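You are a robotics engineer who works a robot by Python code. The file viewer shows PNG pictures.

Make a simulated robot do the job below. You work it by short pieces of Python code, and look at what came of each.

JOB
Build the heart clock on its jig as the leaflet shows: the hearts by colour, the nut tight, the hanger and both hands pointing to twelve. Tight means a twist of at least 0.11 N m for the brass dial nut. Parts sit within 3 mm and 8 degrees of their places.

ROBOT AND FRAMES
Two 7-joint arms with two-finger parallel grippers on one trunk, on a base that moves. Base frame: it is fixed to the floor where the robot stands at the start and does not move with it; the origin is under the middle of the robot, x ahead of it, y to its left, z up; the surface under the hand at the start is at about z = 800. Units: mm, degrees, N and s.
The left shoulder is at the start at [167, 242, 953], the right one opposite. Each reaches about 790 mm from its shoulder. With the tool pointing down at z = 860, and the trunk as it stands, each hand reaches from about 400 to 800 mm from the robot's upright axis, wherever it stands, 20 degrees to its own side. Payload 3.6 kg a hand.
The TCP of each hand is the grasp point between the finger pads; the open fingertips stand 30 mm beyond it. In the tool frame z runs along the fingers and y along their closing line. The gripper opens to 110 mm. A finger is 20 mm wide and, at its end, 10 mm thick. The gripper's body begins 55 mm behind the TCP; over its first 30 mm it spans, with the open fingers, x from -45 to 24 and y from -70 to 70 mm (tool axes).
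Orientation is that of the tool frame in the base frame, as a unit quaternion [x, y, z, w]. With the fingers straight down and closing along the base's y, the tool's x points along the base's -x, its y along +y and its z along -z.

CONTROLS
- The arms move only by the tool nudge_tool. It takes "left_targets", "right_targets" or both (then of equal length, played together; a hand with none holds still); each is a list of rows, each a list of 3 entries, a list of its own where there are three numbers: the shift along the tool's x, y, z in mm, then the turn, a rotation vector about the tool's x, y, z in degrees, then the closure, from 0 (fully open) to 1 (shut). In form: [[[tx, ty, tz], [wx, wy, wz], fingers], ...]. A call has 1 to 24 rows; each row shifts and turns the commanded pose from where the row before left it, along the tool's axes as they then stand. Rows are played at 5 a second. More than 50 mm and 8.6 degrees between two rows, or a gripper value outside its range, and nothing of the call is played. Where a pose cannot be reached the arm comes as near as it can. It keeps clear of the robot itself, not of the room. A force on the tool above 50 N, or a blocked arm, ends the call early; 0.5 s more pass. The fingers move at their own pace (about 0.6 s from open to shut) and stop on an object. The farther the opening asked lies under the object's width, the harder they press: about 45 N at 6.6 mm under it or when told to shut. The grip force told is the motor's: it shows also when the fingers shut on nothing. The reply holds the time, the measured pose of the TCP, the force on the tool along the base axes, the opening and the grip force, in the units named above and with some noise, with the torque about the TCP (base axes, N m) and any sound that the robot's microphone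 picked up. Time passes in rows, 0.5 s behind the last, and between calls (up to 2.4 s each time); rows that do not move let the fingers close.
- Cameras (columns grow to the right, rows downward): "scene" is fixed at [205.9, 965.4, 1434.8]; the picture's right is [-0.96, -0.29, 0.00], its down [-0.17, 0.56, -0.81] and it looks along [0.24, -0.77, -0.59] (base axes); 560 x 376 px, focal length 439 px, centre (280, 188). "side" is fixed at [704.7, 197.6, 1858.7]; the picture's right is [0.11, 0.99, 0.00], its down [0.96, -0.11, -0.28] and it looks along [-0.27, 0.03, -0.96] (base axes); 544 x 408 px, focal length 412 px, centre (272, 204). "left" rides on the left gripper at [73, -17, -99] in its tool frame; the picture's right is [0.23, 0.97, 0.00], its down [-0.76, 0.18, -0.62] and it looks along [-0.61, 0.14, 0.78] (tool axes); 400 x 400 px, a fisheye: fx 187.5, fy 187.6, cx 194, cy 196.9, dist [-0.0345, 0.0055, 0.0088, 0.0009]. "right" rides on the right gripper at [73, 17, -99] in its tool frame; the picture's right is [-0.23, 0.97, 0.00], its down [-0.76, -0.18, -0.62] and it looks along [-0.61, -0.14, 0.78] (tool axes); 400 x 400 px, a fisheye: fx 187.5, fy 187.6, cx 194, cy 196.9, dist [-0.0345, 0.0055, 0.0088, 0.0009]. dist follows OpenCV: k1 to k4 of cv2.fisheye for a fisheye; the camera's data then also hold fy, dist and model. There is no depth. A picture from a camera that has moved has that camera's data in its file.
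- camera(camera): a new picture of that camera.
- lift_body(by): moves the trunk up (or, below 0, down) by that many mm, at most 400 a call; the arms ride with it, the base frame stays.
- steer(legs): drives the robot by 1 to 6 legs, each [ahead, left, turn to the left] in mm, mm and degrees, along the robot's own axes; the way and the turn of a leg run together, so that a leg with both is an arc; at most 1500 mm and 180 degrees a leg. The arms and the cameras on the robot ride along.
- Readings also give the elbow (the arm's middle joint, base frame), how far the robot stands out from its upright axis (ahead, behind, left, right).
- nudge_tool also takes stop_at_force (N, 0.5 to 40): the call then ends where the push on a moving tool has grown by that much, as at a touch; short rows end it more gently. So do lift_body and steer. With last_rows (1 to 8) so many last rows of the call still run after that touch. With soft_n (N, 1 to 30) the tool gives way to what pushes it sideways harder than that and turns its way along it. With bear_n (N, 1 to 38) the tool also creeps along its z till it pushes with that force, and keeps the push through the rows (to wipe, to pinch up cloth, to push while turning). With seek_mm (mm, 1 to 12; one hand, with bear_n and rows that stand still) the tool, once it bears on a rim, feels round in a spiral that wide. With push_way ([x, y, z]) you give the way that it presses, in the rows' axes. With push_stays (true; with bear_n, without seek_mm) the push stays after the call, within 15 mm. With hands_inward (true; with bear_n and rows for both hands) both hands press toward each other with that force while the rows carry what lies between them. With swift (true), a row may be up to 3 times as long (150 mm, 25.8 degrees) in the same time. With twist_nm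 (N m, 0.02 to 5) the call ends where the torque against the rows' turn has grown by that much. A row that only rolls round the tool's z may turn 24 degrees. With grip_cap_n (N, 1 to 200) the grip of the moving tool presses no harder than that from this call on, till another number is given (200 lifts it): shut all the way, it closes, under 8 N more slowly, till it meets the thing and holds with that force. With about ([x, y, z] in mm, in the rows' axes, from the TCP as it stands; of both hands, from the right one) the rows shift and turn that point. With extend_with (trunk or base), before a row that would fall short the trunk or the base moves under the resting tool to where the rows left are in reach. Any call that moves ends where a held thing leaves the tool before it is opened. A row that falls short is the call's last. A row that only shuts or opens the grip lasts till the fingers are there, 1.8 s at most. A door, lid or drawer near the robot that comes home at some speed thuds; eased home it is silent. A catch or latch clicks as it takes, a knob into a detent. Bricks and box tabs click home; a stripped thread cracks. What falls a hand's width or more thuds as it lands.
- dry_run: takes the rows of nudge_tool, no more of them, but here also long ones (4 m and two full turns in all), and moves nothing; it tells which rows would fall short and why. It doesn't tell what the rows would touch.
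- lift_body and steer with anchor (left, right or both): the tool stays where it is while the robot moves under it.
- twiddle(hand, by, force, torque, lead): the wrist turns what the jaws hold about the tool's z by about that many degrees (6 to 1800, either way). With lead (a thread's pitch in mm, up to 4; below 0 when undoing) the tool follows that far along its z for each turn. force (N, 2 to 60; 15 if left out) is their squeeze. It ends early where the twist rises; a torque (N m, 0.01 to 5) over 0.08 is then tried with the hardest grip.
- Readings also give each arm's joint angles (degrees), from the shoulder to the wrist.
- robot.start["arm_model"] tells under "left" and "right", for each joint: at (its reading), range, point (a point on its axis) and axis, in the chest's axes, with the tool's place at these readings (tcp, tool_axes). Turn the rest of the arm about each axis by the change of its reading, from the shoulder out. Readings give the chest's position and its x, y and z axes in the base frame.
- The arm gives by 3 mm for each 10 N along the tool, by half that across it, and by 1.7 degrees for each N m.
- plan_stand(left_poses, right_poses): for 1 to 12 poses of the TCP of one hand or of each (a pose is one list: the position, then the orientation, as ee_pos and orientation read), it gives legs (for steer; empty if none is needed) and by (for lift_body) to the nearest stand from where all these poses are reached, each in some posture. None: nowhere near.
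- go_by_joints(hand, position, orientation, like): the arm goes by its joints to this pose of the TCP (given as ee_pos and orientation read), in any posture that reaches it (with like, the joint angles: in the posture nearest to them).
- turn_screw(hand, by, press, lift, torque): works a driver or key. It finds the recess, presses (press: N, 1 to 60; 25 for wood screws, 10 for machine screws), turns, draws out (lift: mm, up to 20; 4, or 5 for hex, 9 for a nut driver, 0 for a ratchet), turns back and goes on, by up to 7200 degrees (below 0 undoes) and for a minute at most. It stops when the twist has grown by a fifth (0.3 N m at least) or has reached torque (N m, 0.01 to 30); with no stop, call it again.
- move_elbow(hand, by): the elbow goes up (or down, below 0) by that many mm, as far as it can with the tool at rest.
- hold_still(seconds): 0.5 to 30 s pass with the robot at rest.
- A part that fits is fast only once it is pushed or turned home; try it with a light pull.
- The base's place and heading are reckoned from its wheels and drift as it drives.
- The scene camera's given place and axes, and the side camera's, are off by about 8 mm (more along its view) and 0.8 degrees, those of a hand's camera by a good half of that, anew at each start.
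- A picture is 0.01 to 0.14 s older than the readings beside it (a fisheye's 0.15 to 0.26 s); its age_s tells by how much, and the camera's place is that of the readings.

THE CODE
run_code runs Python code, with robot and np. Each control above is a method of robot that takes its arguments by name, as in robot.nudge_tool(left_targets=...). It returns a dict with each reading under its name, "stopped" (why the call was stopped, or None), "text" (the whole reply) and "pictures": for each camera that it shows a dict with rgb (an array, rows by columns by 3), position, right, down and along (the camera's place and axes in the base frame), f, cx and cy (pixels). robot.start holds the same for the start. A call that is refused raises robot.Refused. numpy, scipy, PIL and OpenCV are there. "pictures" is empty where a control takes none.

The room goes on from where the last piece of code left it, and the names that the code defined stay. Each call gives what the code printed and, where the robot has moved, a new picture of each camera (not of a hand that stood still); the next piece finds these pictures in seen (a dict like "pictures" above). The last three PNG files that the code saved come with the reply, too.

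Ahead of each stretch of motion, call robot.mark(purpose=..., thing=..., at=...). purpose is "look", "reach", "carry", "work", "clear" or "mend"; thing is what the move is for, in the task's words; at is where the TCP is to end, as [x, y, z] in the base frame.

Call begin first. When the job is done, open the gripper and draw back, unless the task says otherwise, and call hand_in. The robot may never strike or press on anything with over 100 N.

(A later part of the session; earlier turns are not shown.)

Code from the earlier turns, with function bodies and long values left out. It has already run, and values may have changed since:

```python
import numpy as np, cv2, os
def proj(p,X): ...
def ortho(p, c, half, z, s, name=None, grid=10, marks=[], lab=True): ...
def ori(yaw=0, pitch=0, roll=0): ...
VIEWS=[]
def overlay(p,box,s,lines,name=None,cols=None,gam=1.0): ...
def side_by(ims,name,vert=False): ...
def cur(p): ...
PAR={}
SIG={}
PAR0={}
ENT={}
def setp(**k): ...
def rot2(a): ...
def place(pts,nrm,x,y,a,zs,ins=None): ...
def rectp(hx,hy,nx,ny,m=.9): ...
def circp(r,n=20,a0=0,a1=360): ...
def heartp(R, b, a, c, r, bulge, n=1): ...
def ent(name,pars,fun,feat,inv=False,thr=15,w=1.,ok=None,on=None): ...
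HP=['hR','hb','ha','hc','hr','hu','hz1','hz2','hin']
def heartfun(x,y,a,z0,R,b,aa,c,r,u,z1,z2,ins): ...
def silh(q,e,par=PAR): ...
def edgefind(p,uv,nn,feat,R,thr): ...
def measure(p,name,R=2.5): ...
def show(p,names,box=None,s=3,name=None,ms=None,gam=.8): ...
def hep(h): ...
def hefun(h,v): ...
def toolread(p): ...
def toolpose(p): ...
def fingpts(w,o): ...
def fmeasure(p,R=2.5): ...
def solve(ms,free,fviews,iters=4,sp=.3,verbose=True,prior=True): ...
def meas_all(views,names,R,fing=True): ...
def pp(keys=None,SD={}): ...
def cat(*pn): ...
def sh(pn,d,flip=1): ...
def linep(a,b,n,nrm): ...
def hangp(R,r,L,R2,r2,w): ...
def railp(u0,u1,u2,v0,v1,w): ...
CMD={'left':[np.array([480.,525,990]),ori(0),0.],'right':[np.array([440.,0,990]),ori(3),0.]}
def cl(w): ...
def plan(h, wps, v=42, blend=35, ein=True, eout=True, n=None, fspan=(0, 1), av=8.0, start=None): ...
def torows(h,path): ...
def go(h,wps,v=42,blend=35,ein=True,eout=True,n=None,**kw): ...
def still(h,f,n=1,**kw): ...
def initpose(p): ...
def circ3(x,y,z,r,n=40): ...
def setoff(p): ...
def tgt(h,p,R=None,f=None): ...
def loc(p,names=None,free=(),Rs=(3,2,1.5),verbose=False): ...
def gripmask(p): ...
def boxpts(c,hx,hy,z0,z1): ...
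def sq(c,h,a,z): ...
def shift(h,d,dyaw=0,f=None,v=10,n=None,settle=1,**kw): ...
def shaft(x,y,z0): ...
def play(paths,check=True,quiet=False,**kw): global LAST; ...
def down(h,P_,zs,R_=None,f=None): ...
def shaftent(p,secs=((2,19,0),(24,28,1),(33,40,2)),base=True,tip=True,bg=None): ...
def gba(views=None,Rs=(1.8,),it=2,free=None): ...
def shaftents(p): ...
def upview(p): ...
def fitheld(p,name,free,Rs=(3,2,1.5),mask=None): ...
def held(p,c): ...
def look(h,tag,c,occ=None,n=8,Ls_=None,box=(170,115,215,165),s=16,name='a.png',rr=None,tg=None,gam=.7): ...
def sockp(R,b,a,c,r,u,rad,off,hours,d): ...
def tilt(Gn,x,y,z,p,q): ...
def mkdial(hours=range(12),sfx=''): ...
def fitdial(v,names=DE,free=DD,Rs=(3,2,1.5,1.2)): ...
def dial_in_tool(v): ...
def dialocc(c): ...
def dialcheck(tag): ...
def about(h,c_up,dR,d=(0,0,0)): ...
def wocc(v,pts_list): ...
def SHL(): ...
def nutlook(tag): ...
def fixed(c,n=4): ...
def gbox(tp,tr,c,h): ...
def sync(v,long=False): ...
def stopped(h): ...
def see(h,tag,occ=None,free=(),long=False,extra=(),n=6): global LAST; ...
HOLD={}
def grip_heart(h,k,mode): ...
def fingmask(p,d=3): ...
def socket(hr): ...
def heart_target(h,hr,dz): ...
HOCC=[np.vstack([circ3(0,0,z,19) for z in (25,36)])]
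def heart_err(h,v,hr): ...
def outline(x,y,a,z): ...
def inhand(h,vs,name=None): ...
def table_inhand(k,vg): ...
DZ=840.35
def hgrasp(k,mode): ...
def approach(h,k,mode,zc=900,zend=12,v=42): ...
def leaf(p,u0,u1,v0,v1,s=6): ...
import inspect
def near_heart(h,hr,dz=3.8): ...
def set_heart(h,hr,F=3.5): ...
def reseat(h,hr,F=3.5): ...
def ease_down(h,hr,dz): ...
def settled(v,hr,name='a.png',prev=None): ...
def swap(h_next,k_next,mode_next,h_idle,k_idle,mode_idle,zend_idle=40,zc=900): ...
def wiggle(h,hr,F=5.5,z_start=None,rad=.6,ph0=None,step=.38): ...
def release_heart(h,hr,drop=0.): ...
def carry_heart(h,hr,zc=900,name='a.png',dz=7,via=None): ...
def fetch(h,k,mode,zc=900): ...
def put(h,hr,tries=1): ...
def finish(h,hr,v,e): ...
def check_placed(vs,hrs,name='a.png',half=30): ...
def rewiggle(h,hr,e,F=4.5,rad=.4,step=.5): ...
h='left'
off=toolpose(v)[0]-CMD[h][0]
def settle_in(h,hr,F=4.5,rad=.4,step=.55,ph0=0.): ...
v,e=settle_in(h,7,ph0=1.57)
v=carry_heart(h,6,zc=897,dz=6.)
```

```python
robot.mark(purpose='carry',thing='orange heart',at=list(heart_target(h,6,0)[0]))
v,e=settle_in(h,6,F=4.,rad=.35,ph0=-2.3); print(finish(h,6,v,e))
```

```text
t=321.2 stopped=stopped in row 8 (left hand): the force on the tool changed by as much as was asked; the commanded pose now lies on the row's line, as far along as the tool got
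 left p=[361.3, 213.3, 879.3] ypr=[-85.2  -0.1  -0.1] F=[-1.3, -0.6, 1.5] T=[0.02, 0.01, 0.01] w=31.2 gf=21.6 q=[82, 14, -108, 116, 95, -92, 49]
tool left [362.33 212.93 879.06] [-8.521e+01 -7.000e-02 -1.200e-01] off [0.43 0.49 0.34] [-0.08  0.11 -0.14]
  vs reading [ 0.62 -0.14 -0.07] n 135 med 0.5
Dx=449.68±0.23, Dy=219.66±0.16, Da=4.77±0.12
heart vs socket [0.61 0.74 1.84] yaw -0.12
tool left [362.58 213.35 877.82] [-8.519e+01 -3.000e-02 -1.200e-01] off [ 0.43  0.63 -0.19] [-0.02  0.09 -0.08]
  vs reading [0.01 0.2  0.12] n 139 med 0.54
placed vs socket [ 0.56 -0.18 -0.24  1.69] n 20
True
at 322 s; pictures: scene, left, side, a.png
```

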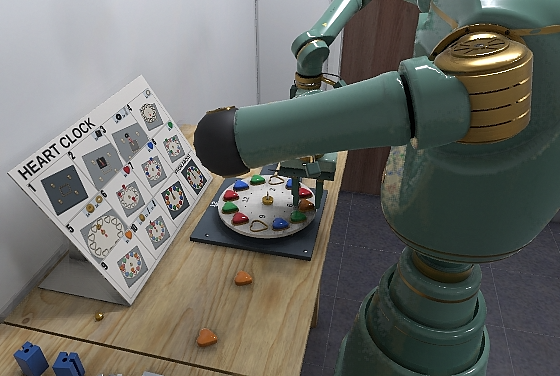

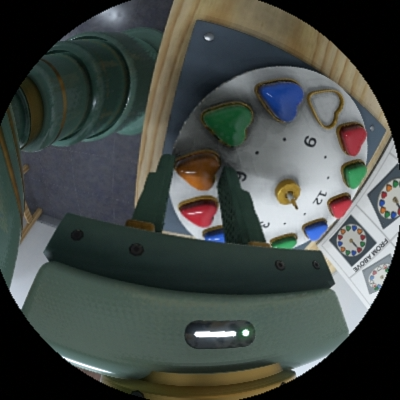

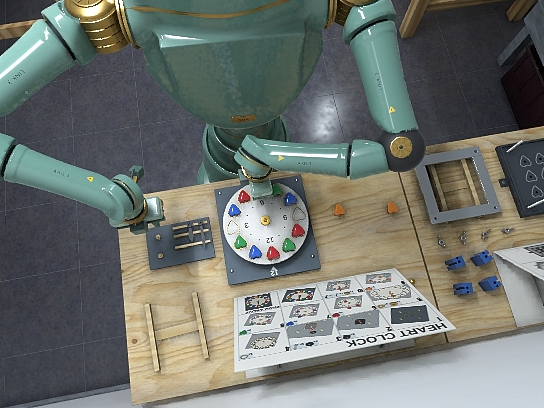

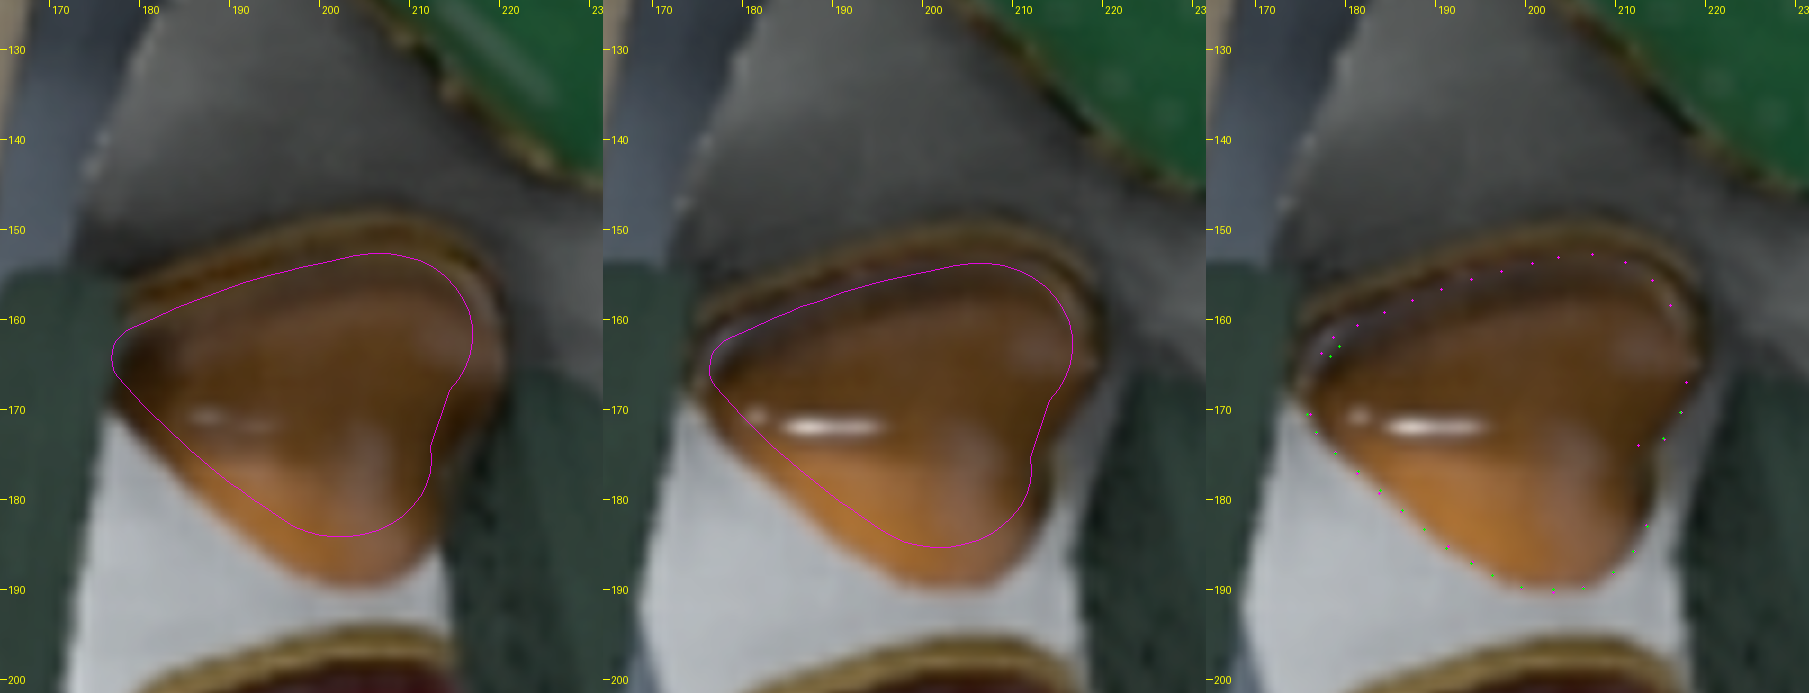

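```python
print({k:round(PAR[k],2) for k in HP}); o=outline(0,0,0,0); print(o[:,0].min(),o[:,0].max(),o[:,1].max(),o[np.argmax(o[:,1])])
v=fetch('left','o1','width')
side_by([show(v,['o1'],(140,110,260,220),6,ms=v['ms'])],'a.png')
```

```text
{'hR': np.float64(8.38), 'hb': np.float64(6.61), 'ha': np.float64(5.0), 'hc': np.float64(14.12), 'hr': np.float64(3.51), 'hu': np.float64(0.72), 'hz1': np.float64(8.93), 'hz2': np.float64(9.86), 'hin': np.float64(0.65)}
-17.580638669989877 13.361724422686754 14.983849023163003 [ 5.09005716 14.98384902  0.        ]
t=326.2 stopped=None
 left p=[449.1, 563.0, 848.5] ypr=[ 6.5  0.  -0.1] F=[-0.6, -0.2, -0.5] T=[-0.02, -0.02, -0.01] w=40.0 gf=0.0 q=[81, 68, -108, 107, 94, -72, 70]
tool left [449.78 562.74 849.2 ] [ 6.56 -0.04 -0.07] off [-1.38  1.24  2.57] [-0.07 -0.05  0.46]
  vs reading [0.15 0.14 0.09] n 56 med 0.82
o1x=447.05±0.35, o1y=561.10±0.39, o1a=6.36±1.86
at 326 s; pictures: scene, left, side, a.png
```

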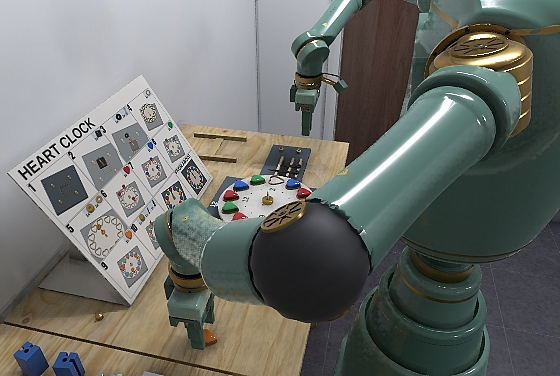

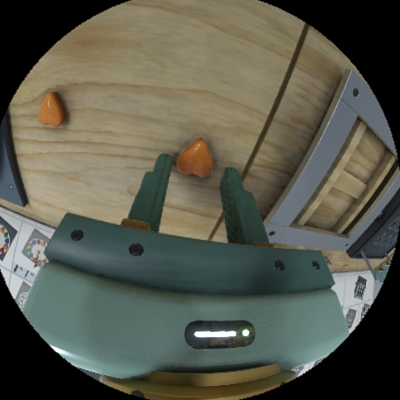

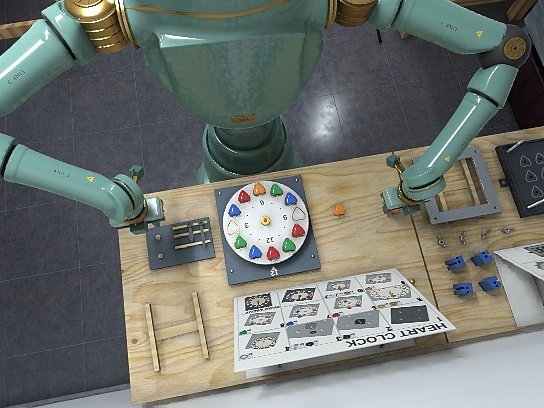

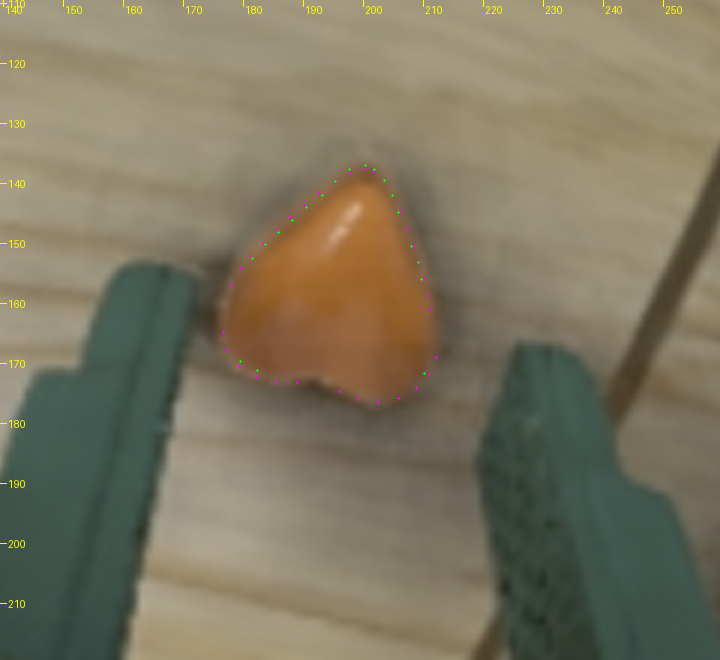

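```python
v=grip_heart(h,'o1','width')
setp(Ky=(0,.1))
v=carry_heart(h,3,zc=916,dz=6.5)
```

```text
t=328.2 stopped=None
 left p=[449.0, 564.0, 835.5] ypr=[6.5 0.1 0. ] F=[-0.8, -0.1, 1.6] T=[0.02, 0.02, 0.01] w=29.0 gf=26.6 q=[80, 67, -108, 105, 92, -70, 70]
tool left [450.03 563.   836.36] [ 6.5   0.08 -0.06] off [-1.5   1.4   1.73] [-0.07  0.07  0.14]
  vs reading [ 0.18 -0.28  0.32] n 32 med 0.47
from table pose [ -3.12  -1.51 -36.94] -0.1
Kx=-3.09±0.19, Ky=0.03±0.09, Ka=-1.01±0.96
t=331.8 stopped=None
 left p=[458.9, 135.8, 884.3] ypr=[5.7 0.2 0. ] F=[-0.6, 0.1, -0.1] T=[-0.02, -0.04, -0.04] w=29.0 gf=27.1 q=[86, 0, -107, 86, 106, -86, 119]
tool left [458.79 134.61 885.48] [5.77 0.21 0.05] off [-0.9   0.34  1.69] [0.03 0.21 0.  ]
  vs reading [-0.31 -1.16  1.37] n 349 med 0.44
Dx=450.05±0.15, Dy=220.61±0.21, Da=4.82±0.10
Kx=-2.62±0.13, Ky=0.06±0.08, Ka=-1.39±0.78
heart vs socket [-1.02 -0.53  8.2 ] yaw -0.43
at 332 s; pictures: scene, left, side, a.png
```

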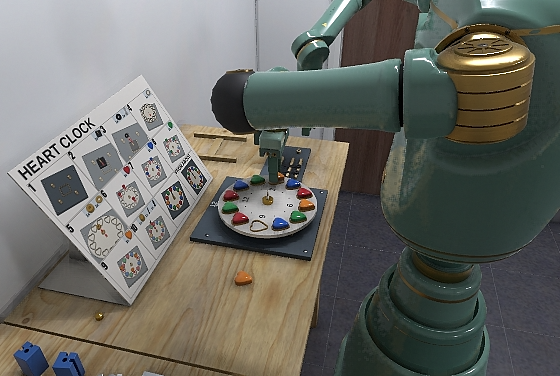

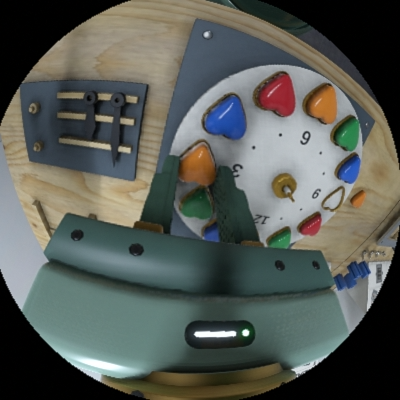

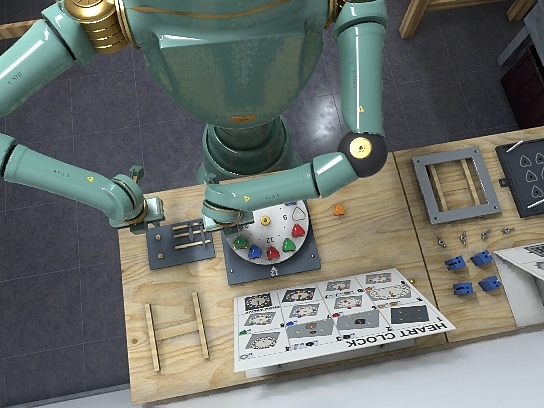

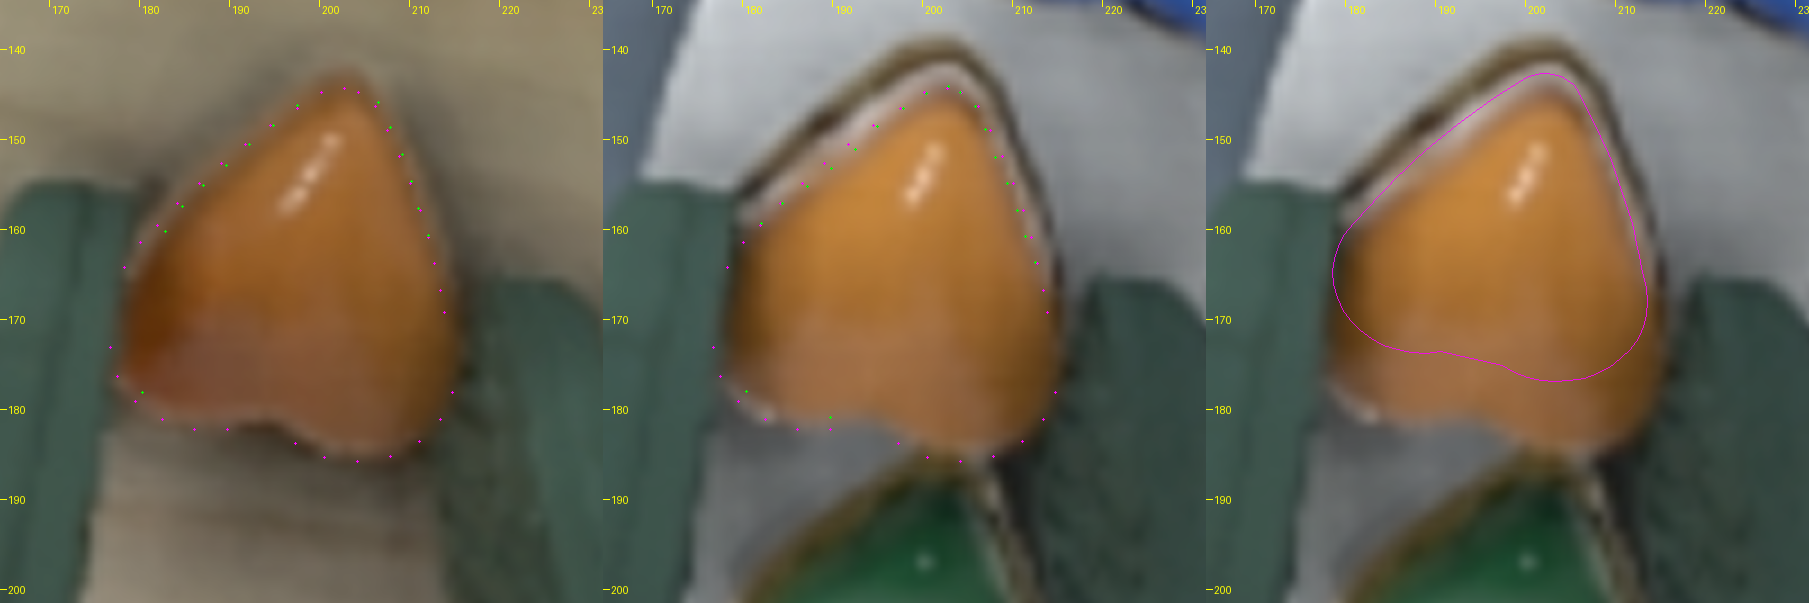

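```python
PAR['Kx']=-3.25; PAR['Ky']=.3; PAR['Ka']=-.6; PAR['Dy']=220.4
e=heart_err(h,v,3); off=toolpose(v)[0]-CMD[h][0]; print(off); CMD[h][0]=CMD[h][0]+off*.4
robot.mark(purpose='carry',thing='orange heart',at=list(heart_target(h,3,0)[0]))
def settle_in(h,hr,F=4.5,rad=.4,step=.55,ph0=0.):
    g,ya=heart_target(h,hr,0); z0=CMD[h][0][2]
    rows=[(np.r_[g[:2],(z0+g[2]+3.8)/2],ori(ya),1.),(np.r_[g[:2],g[2]+3.5],ori(ya),1.)]; z=g[2]+2.6; i=0
    while z>g[2]-2.0:
        dz=z-g[2]; rr=rad*np.clip((dz-.2)/1.0,0,1); a=ph0+i*np.pi/2
        rows.append((np.r_[g[:2]+rr*np.array([np.cos(a),np.sin(a)]),z],ori(ya),1.)); z-=step if dz>0.4 else .8; i+=1
    r=play({h:rows},stop_at_force=F); stopped(h)
    v=see(h,HOLD[h]['k']+'in',occ=HOCC,free=['Dx','Dy','Da']); return v,heart_err(h,v,hr)
v,e=settle_in(h,3,F=4.,rad=.35,ph0=.3); print(finish(h,3,v,e))
```

```text
heart vs socket [-1.67 -0.14  8.21] yaw 0.36
[-0.83801906  0.31481853  1.57121804]
t=334.0 stopped=stopped in row 8 (left hand): the force on the tool changed by as much as was asked; the commanded pose now lies on the row's line, as far along as the tool got
 left p=[459.3, 135.2, 880.0] ypr=[5.7 0.1 0. ] F=[0.2, -0.7, 1.0] T=[0.01, 0.0, 0.02] w=29.0 gf=26.2 q=[85, 0, -107, 85, 105, -86, 119]
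tool left [460.55 135.28 880.32] [ 5.75  0.13 -0.06] off [0.33 0.19 0.99] [-0.07  0.12  0.33]
  vs reading [ 0.66 -0.63 -0.06] n 330 med 0.43
Dx=449.81±0.16, Dy=220.72±0.22, Da=4.74±0.11
heart vs socket [0.51 0.16 3.05] yaw 0.41
False
at 334 s; pictures: scene, left, side, a.png
```

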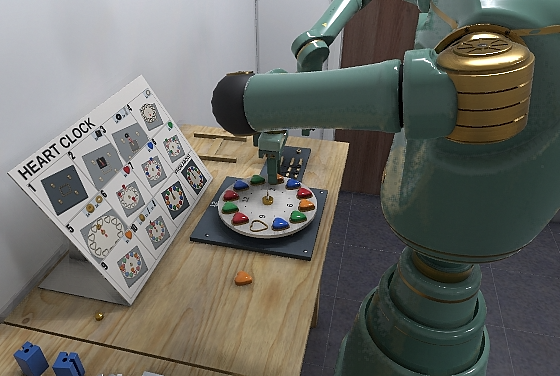

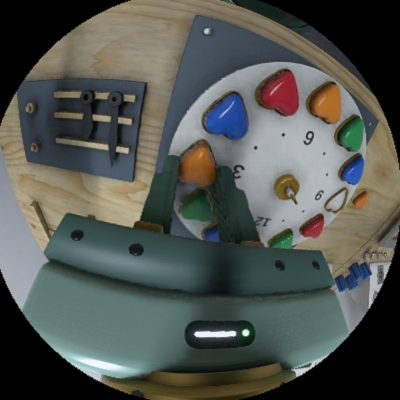

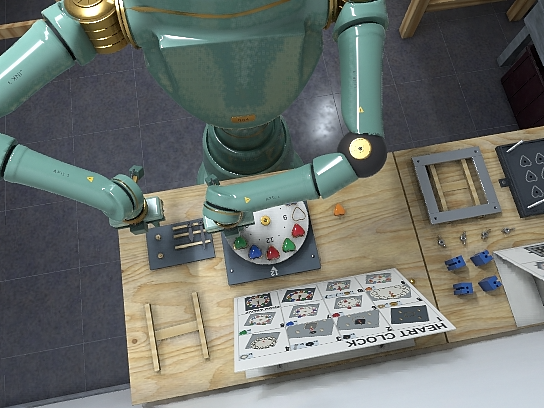

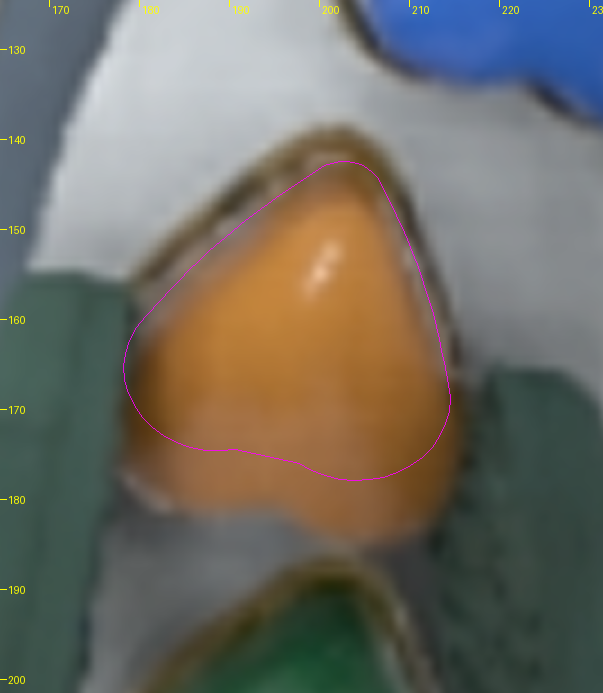

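```python
PAR['Kx']=-2.95
e=heart_err(h,v,3)
v,e=rewiggle(h,3,e,F=4.); print(finish(h,3,v,e))
```

```text
heart vs socket [0.81 0.19 3.05] yaw 0.41
t=335.6 stopped=stopped in row 5 (left hand): the force on the tool changed by as much as was asked; the commanded pose now lies on the row's line, as far along as the tool got
 left p=[459.1, 134.6, 879.3] ypr=[5.  0.1 0.1] F=[0.7, 0.8, 0.3] T=[-0.01, -0.02, -0.02] w=29.0 gf=26.5 q=[85, 0, -107, 84, 105, -86, 118]
tool left [460.16 134.21 879.42] [5.24 0.14 0.04] off [ 0.63 -0.56 -0.19] [ 0.02  0.14 -0.1 ]
  vs reading [ 0.37 -0.17  1.08] n 332 med 0.44
Dx=450.00±0.16, Dy=220.40±0.23, Da=4.71±0.11
heart vs socket [ 0.25 -0.47  2.15] yaw -0.07
False
at 336 s; pictures: scene, side, a.png
```

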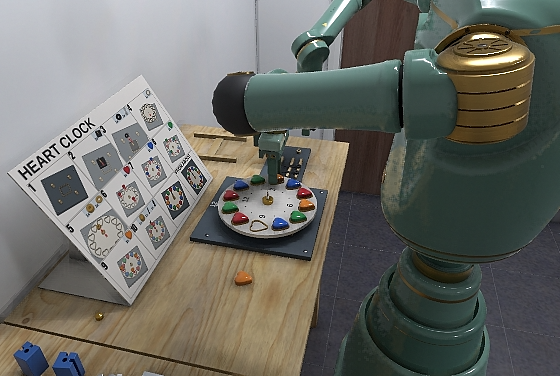

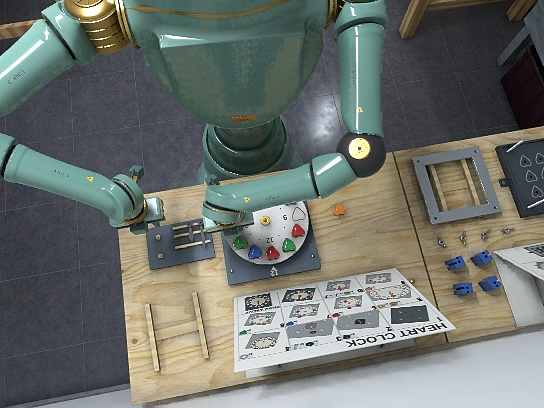

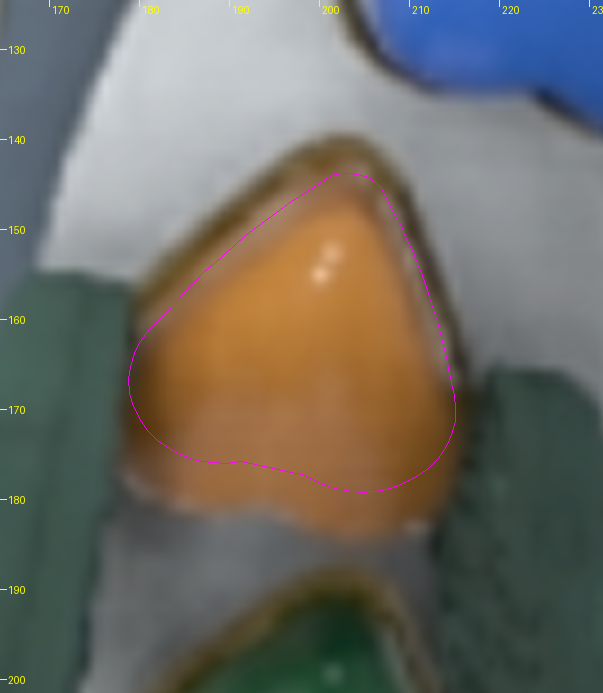

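```python
vs=[x for x in VIEWS if x['tag'] in('o1above','o1in')][-3:]
ims=[]
for x in vs:
    q=upview(x); ims.append(show(q,['heldh'],(172,134,222,192),12))
side_by(ims,'a.png')
for x in vs: print(toolpose(x)[0].round(2),x['read']['left_force'],x['read']['left_ft_torque'])
```

```text
[458.79 134.61 885.48] [-0.6, 0.1, -0.1] [-0.02, -0.04, -0.04]
[460.55 135.28 880.32] [0.2, -0.7, 1.0] [0.01, 0.0, 0.02]
[460.16 134.21 879.42] [0.7, 0.8, 0.3] [-0.01, -0.02, -0.02]
at 336 s; pictures: a.png
```

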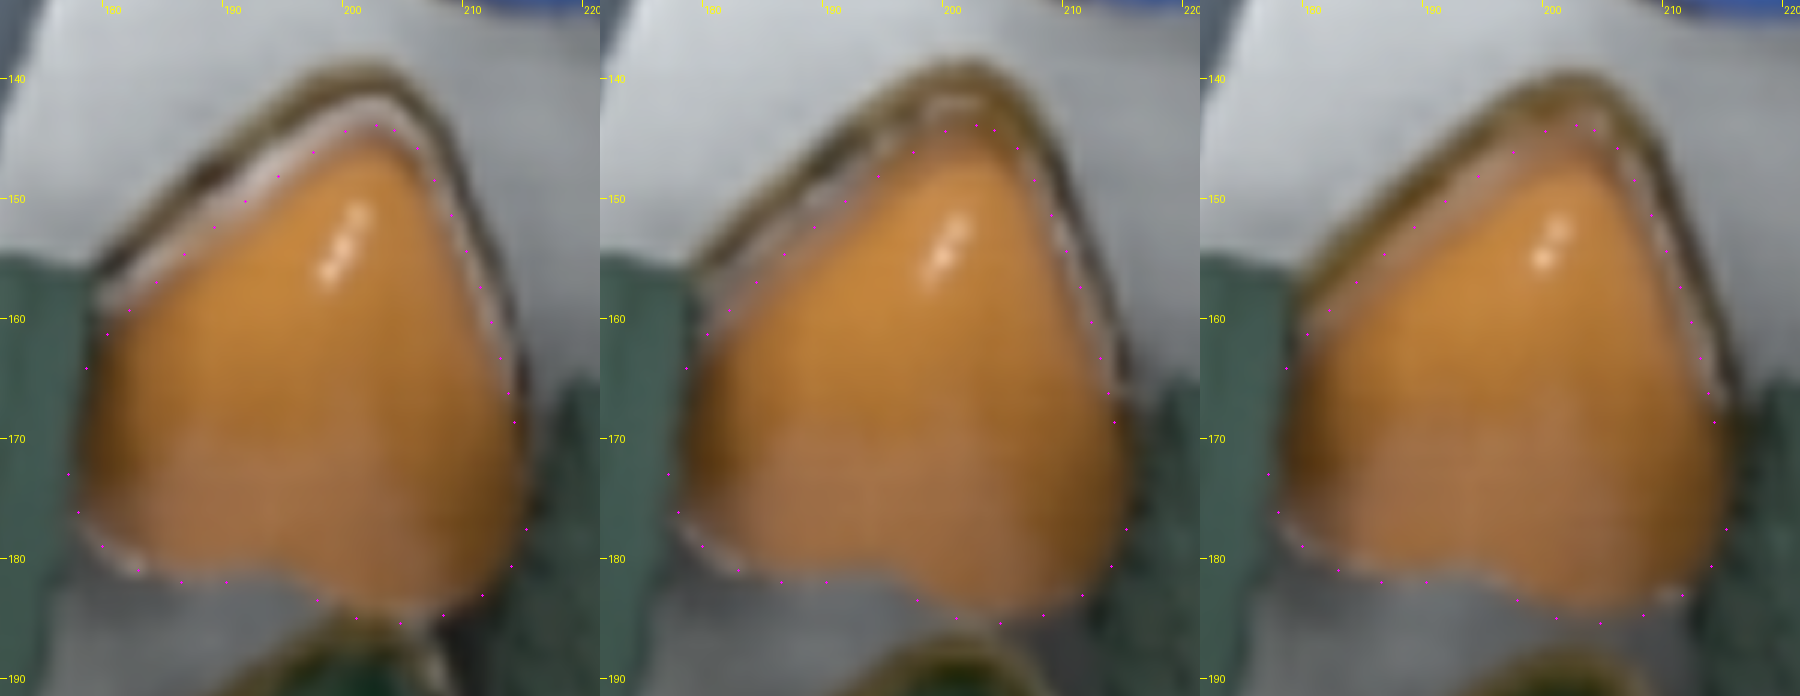

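```python
PAR['Kx']=-3.45; PAR['Ky']=.3; PAR['Ka']=-.3; PAR['Dx']=449.9; PAR['Dy']=220.5
e=heart_err(h,v,3)
v,e=rewiggle(h,3,e,F=5.,rad=.5,step=.35); print(finish(h,3,v,e))
```

```text
heart vs socket [-0.14 -0.62  2.15] yaw 0.23
t=338.1 stopped=stopped in row 9 (left hand): the force on the tool changed by as much as was asked; the commanded pose now lies on the row's line, as far along as the tool got
 left p=[461.7, 134.6, 876.7] ypr=[5.  0.1 0. ] F=[0.3, 0.3, 0.6] T=[0.01, -0.02, 0.0] w=29.0 gf=26.6 q=[85, 0, -107, 84, 105, -86, 118]
tool left [461.47 134.07 877.85] [ 5.17  0.09 -0.05] off [ 1.26 -0.76  1.25] [-0.06  0.09  0.16]
  vs reading [-0.47 -0.64  0.22] n 328 med 0.53
Dx=450.26±0.16, Dy=220.37±0.22, Da=4.79±0.10
heart vs socket [ 0.72 -0.69  0.57] yaw 0.08
tool left [461.49 135.26 877.16] [ 5.2  -0.14  0.05] off [ 0.5   0.91 -0.65] [ 0.08 -0.16  0.14]
  vs reading [1.18 0.01 0.56] n 314 med 0.44
placed vs socket [-0.92  1.61  0.95 -1.06] n 18
True
at 339 s; pictures: scene, left, side, a.png
```

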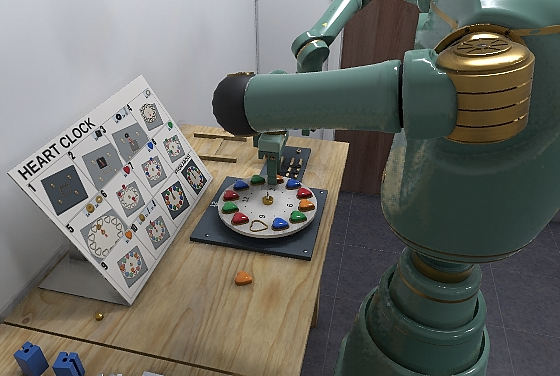

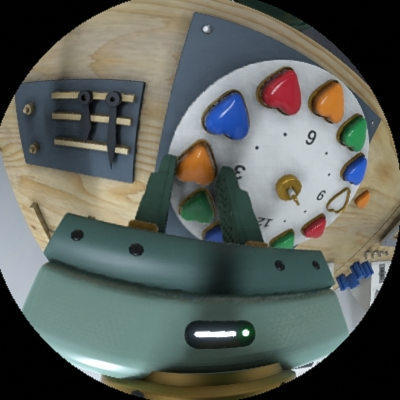

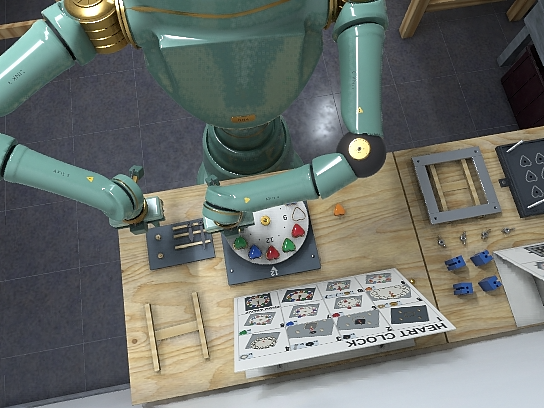

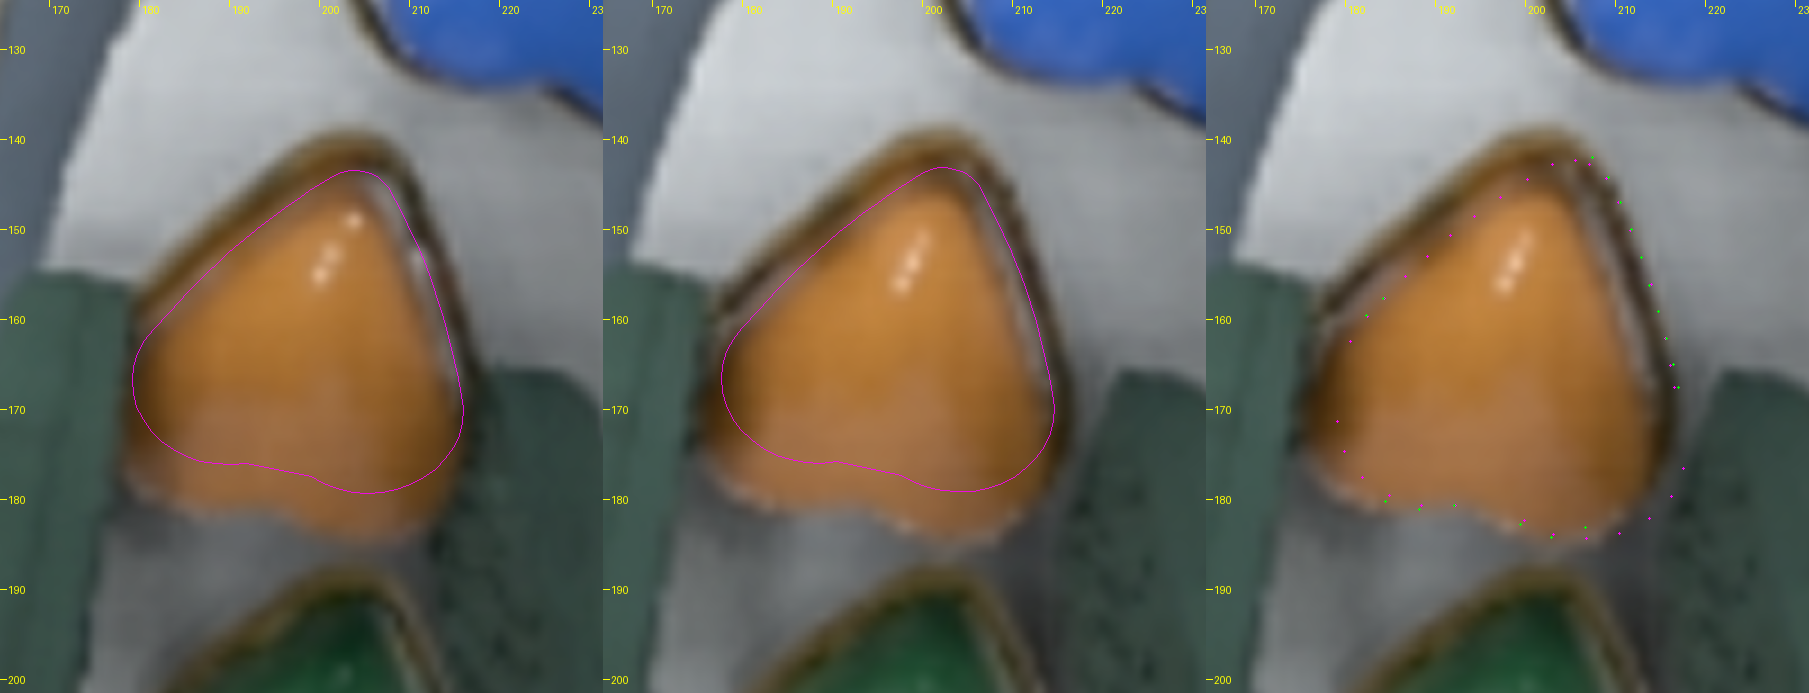

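```python
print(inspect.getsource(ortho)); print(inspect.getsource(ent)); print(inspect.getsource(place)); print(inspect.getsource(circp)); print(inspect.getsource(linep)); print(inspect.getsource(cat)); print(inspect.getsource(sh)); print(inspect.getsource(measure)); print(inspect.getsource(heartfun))
tags=['r3hover','b2hover','park','o1above','o1rel']
HV=[[x for x in VIEWS if x['tag']==t][-1] for t in tags]
ims=[ortho(cur(x),(455,35),50,816,6,None) for x in HV]
print(type(ims[0])); side_by(ims[:3],'a.png'); side_by(ims[3:],'b.png')
```

```text
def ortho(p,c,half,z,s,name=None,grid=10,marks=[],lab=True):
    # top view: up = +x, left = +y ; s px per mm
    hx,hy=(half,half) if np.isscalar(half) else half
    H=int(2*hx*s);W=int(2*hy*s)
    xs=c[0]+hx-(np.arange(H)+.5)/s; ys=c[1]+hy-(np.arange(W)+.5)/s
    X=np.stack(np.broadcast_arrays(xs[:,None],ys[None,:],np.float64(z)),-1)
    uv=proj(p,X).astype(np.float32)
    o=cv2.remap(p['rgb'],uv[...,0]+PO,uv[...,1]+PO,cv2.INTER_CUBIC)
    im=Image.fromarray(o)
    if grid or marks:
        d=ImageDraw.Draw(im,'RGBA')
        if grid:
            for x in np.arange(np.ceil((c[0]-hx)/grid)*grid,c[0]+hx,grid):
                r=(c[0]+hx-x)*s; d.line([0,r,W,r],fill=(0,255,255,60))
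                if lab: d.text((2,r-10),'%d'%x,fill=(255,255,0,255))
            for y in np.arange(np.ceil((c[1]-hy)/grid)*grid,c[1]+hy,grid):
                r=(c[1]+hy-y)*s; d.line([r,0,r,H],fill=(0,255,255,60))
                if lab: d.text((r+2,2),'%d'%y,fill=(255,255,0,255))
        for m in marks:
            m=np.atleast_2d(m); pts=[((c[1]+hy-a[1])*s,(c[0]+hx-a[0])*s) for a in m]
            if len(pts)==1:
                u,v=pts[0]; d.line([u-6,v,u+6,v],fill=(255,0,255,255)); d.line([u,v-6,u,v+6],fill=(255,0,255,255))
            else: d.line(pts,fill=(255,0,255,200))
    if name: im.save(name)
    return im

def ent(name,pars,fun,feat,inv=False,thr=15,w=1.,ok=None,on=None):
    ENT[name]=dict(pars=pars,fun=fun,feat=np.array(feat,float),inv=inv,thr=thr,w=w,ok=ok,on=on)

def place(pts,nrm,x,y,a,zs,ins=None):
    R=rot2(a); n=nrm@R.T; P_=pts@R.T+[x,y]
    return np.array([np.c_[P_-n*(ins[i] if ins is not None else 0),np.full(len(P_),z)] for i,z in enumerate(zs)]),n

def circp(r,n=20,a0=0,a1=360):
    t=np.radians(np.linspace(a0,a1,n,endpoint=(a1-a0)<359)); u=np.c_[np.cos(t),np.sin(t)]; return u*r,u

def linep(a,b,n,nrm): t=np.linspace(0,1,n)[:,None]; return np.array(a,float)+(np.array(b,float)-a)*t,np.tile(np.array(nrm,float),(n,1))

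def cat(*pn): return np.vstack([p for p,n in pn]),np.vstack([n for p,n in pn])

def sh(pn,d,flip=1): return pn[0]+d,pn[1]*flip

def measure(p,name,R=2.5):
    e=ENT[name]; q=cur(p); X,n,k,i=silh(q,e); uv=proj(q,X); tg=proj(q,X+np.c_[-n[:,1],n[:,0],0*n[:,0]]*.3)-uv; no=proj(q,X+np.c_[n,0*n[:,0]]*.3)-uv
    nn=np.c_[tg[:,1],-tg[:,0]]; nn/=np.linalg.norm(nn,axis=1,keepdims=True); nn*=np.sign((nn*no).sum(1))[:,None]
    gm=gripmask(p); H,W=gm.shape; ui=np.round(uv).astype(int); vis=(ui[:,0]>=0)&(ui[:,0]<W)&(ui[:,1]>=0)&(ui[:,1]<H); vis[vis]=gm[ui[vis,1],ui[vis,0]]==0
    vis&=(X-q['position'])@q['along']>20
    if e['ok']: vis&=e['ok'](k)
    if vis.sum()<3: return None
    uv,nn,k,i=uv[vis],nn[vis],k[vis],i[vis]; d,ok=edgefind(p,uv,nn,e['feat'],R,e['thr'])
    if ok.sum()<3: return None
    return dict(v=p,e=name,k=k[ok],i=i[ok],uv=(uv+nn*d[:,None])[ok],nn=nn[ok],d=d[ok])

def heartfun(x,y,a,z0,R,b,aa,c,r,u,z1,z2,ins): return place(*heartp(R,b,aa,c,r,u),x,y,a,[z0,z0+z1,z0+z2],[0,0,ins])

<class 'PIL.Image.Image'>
at 339 s; pictures: a.png, b.png
```

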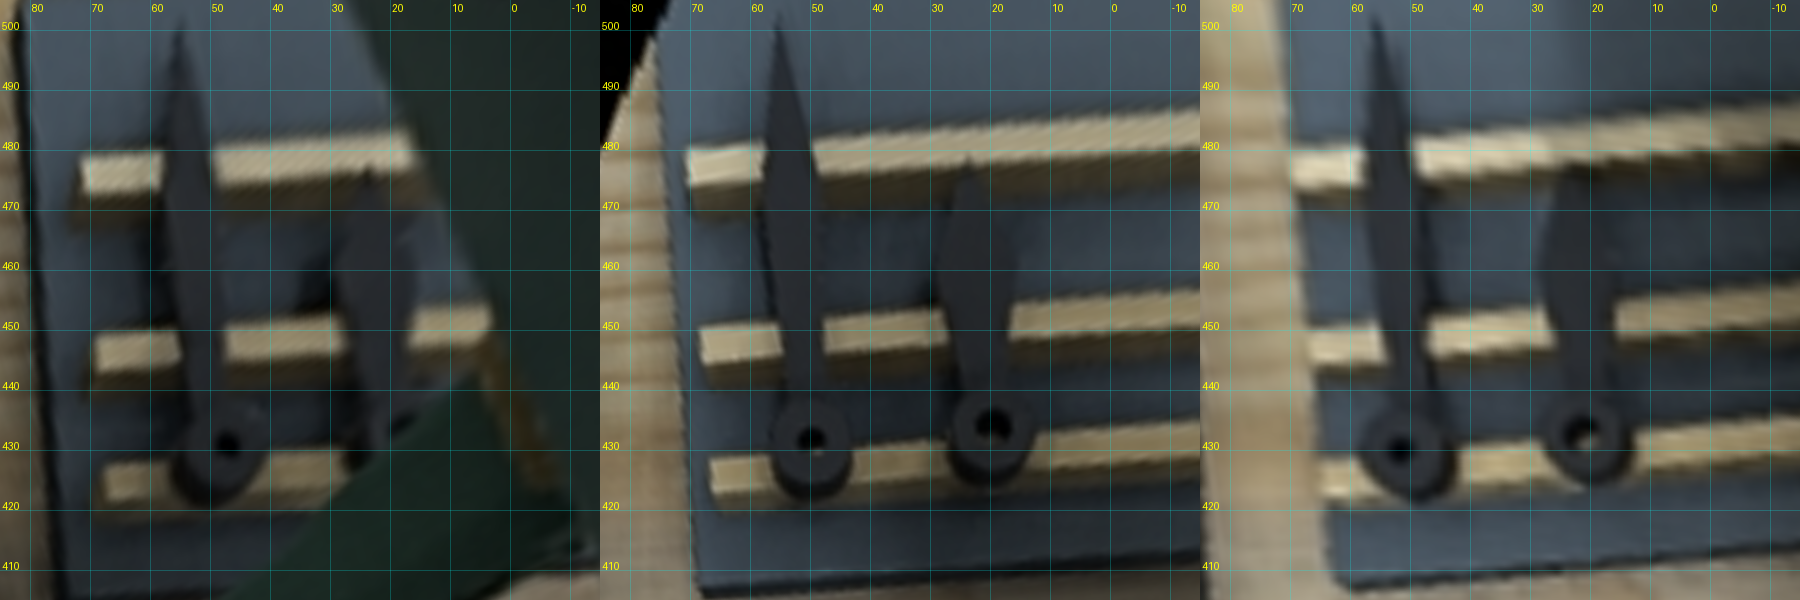

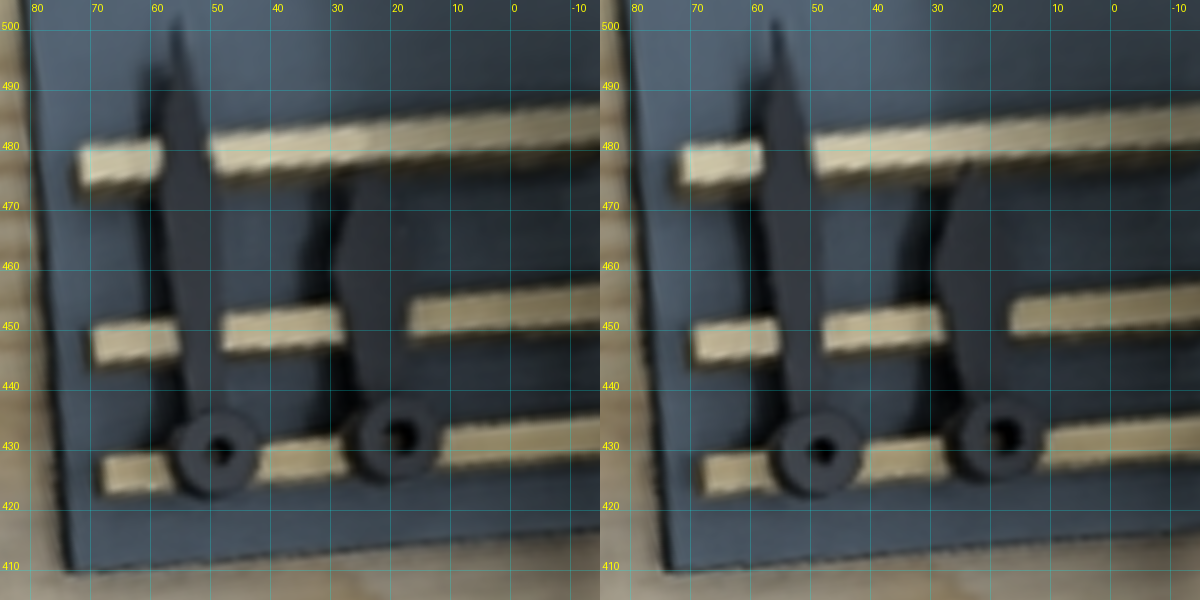

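```python
def tri_ortho(obs,z=816):
    A=[];b=[]
    for x,(px,py) in obs:
        c=cur(x)['position']; d=np.array([px,py,z])-c; d/=np.linalg.norm(d); M=np.eye(3)-np.outer(d,d); A.append(M); b.append(M@c)
    A=np.vstack(A); b=np.concatenate(b); s=np.linalg.lstsq(A,b,rcond=None)[0]; return s,(A@s-b).reshape(-1,3).round(2)
print(tri_ortho([(HV[1],(434,19.5)),(HV[2],(432.7,20.8)),(HV[3],(432.2,18.3)),(HV[4],(432.2,18.0))]))
print(tri_ortho([(HV[0],(430.8,47.2)),(HV[1],(431.7,49.8)),(HV[2],(430,51.7)),(HV[3],(430,48.3)),(HV[4],(430,48))]))
print(ENT['rails']['pars'],[round(PAR[k],2) for k in ENT['rails']['pars']])
```

```text
(array([431.60659993,  19.89161312, 819.04680527]), array([[-0.43, -0.28, -0.2 ],
       [ 0.07,  0.25,  0.13],
       [ 0.17, -0.06,  0.07],
       [ 0.19,  0.08,  0.  ]]))
(array([428.84166551,  49.57329004, 819.88801897]), array([[ 0.55,  0.35,  0.18],
       [-0.43, -0.15, -0.25],
       [ 0.3 , -0.01,  0.11],
       [-0.22, -0.17,  0.01],
       [-0.2 , -0.01, -0.04]]))
['tx', 'ty', 'ta', 'rz', 'ru0', 'ru1', 'ru2', 'rv0', 'rv1', 'rw'] [np.float64(472.83), np.float64(-10.09), np.float64(4.63), np.float64(814.4), np.float64(-40.07), np.float64(-18.05), np.float64(11.93), np.float64(-11.89), np.float64(79.9), np.float64(3.04)]
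at 339 s; pictures: none, as the robot has not moved
```

```python
DK=[-1/3,-1/3,-1/3]
def bladep(w0,Lm,wm,L):
    out=[]
    for s in (1,-1):
        for a,b,n in (((9,w0+(wm-w0)*2/(Lm-7)),(Lm-1,wm-(wm-w0)/(Lm-7)),14),((Lm+1,wm-(wm-.3)/(L-Lm)),(L-3,.3+(wm-.3)*3/(L-Lm)),10)):
            a=np.array([a[0],s*a[1]]);b=np.array([b[0],s*b[1]]); d=(b-a)/np.linalg.norm(b-a); out.append(linep(a,b,n,s*np.array([-d[1],d[0]])))
    return cat(*out)
def mkhand(n,pose,sfx=''):
    X,Y,A,Z=pose
    ent(n+'hub'+sfx,[X,Y,A,Z,n+'r',n+'h'],lambda x,y,a,z,r,hh:place(*circp(r,30,35,325),x,y,a,[z,z+hh]),DK,thr=22,w=.8)
    ent(n+'bore'+sfx,[X,Y,A,Z,n+'b',n+'h'],lambda x,y,a,z,r,hh:place(*circp(r,14),x,y,a,[z+hh]),DK,thr=7,w=.7)
    ent(n+'blade'+sfx,[X,Y,A,Z,n+'w0',n+'Lm',n+'wm',n+'L',n+'t'],lambda x,y,a,z,w0,Lm,wm,L,t:place(*bladep(w0,Lm,wm,L),x,y,a,[z,z+t]),DK,thr=14,w=.7)
    return [n+'hub'+sfx,n+'bore'+sfx,n+'blade'+sfx]
setp(Hx=(431.4,1.5),Hy=(19.9,1.5),Ha=(4.7,2),Hr=(7,.7),Hh=(5,1),Hb=(3,.5),Hw0=(4,1),HLm=(30,2),Hwm=(6.5,1),HL=(49,2),Ht=(1.3,.5))
setp(Mx=(429,1.5),My=(49.7,1.5),Ma=(4.7,2),Mr=(7,.7),Mh=(5,1),Mb=(2,.5),Mw0=(3,1),MLm=(46,3),Mwm=(4.7,1),ML=(74,2),Mt=(1.3,.5))
HE_=mkhand('H',['Hx','Hy','Ha','rz']); ME_=mkhand('M',['Mx','My','Ma','rz'])
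HFREE=[n+k for n in 'HM' for k in ('x','y','a','r','h','b','w0','Lm','wm','L','t')]
HV2=[x for x in VIEWS if x['tag'] in ('r3hover','b2hover','park','o1above','o1in','o1rel','b2grip','g3hover')]
for R in (2,1.5,1.2):
    ms=meas_all(HV2,HE_+ME_,R,False); SD=solve(ms,HFREE,[],3,verbose=True)
pp(HFREE,SD)
def boxat(x,P_,half): 
    uv=proj(cur(x),np.array([P_],float))[0]; return (int(uv[0])-half,int(uv[1])-half,int(uv[0])+half,int(uv[1])+half)
side_by([show(x,HE_+ME_,boxat(x,(455,35,816),42),7,ms=ms,gam=.6) for x in (HV[1],HV[2],HV[4])],'a.png')
```

```text
cost 103 n 961 medres 0.11
cost 102 n 972 medres 0.11
cost 125 n 1007 medres 0.12
Hx=431.19±0.10, Hy=20.32±0.06, Ha=4.07±0.22, Hr=6.75±0.08, Hh=6.32±0.19, Hb=2.61±0.07, Hw0=3.45±0.34, HLm=29.55±0.84, Hwm=6.95±0.20, HL=50.69±0.87, Ht=1.16±0.29, Mx=428.88±0.10, My=49.63±0.06, Ma=4.51±0.10, Mr=6.88±0.08, Mh=5.85±0.21, Mb=1.96±0.06, Mw0=2.76±0.23, MLm=43.93±1.18, Mwm=5.38±0.20, ML=73.66±0.90, Mt=1.33±0.25
at 339 s; pictures: a.png
```

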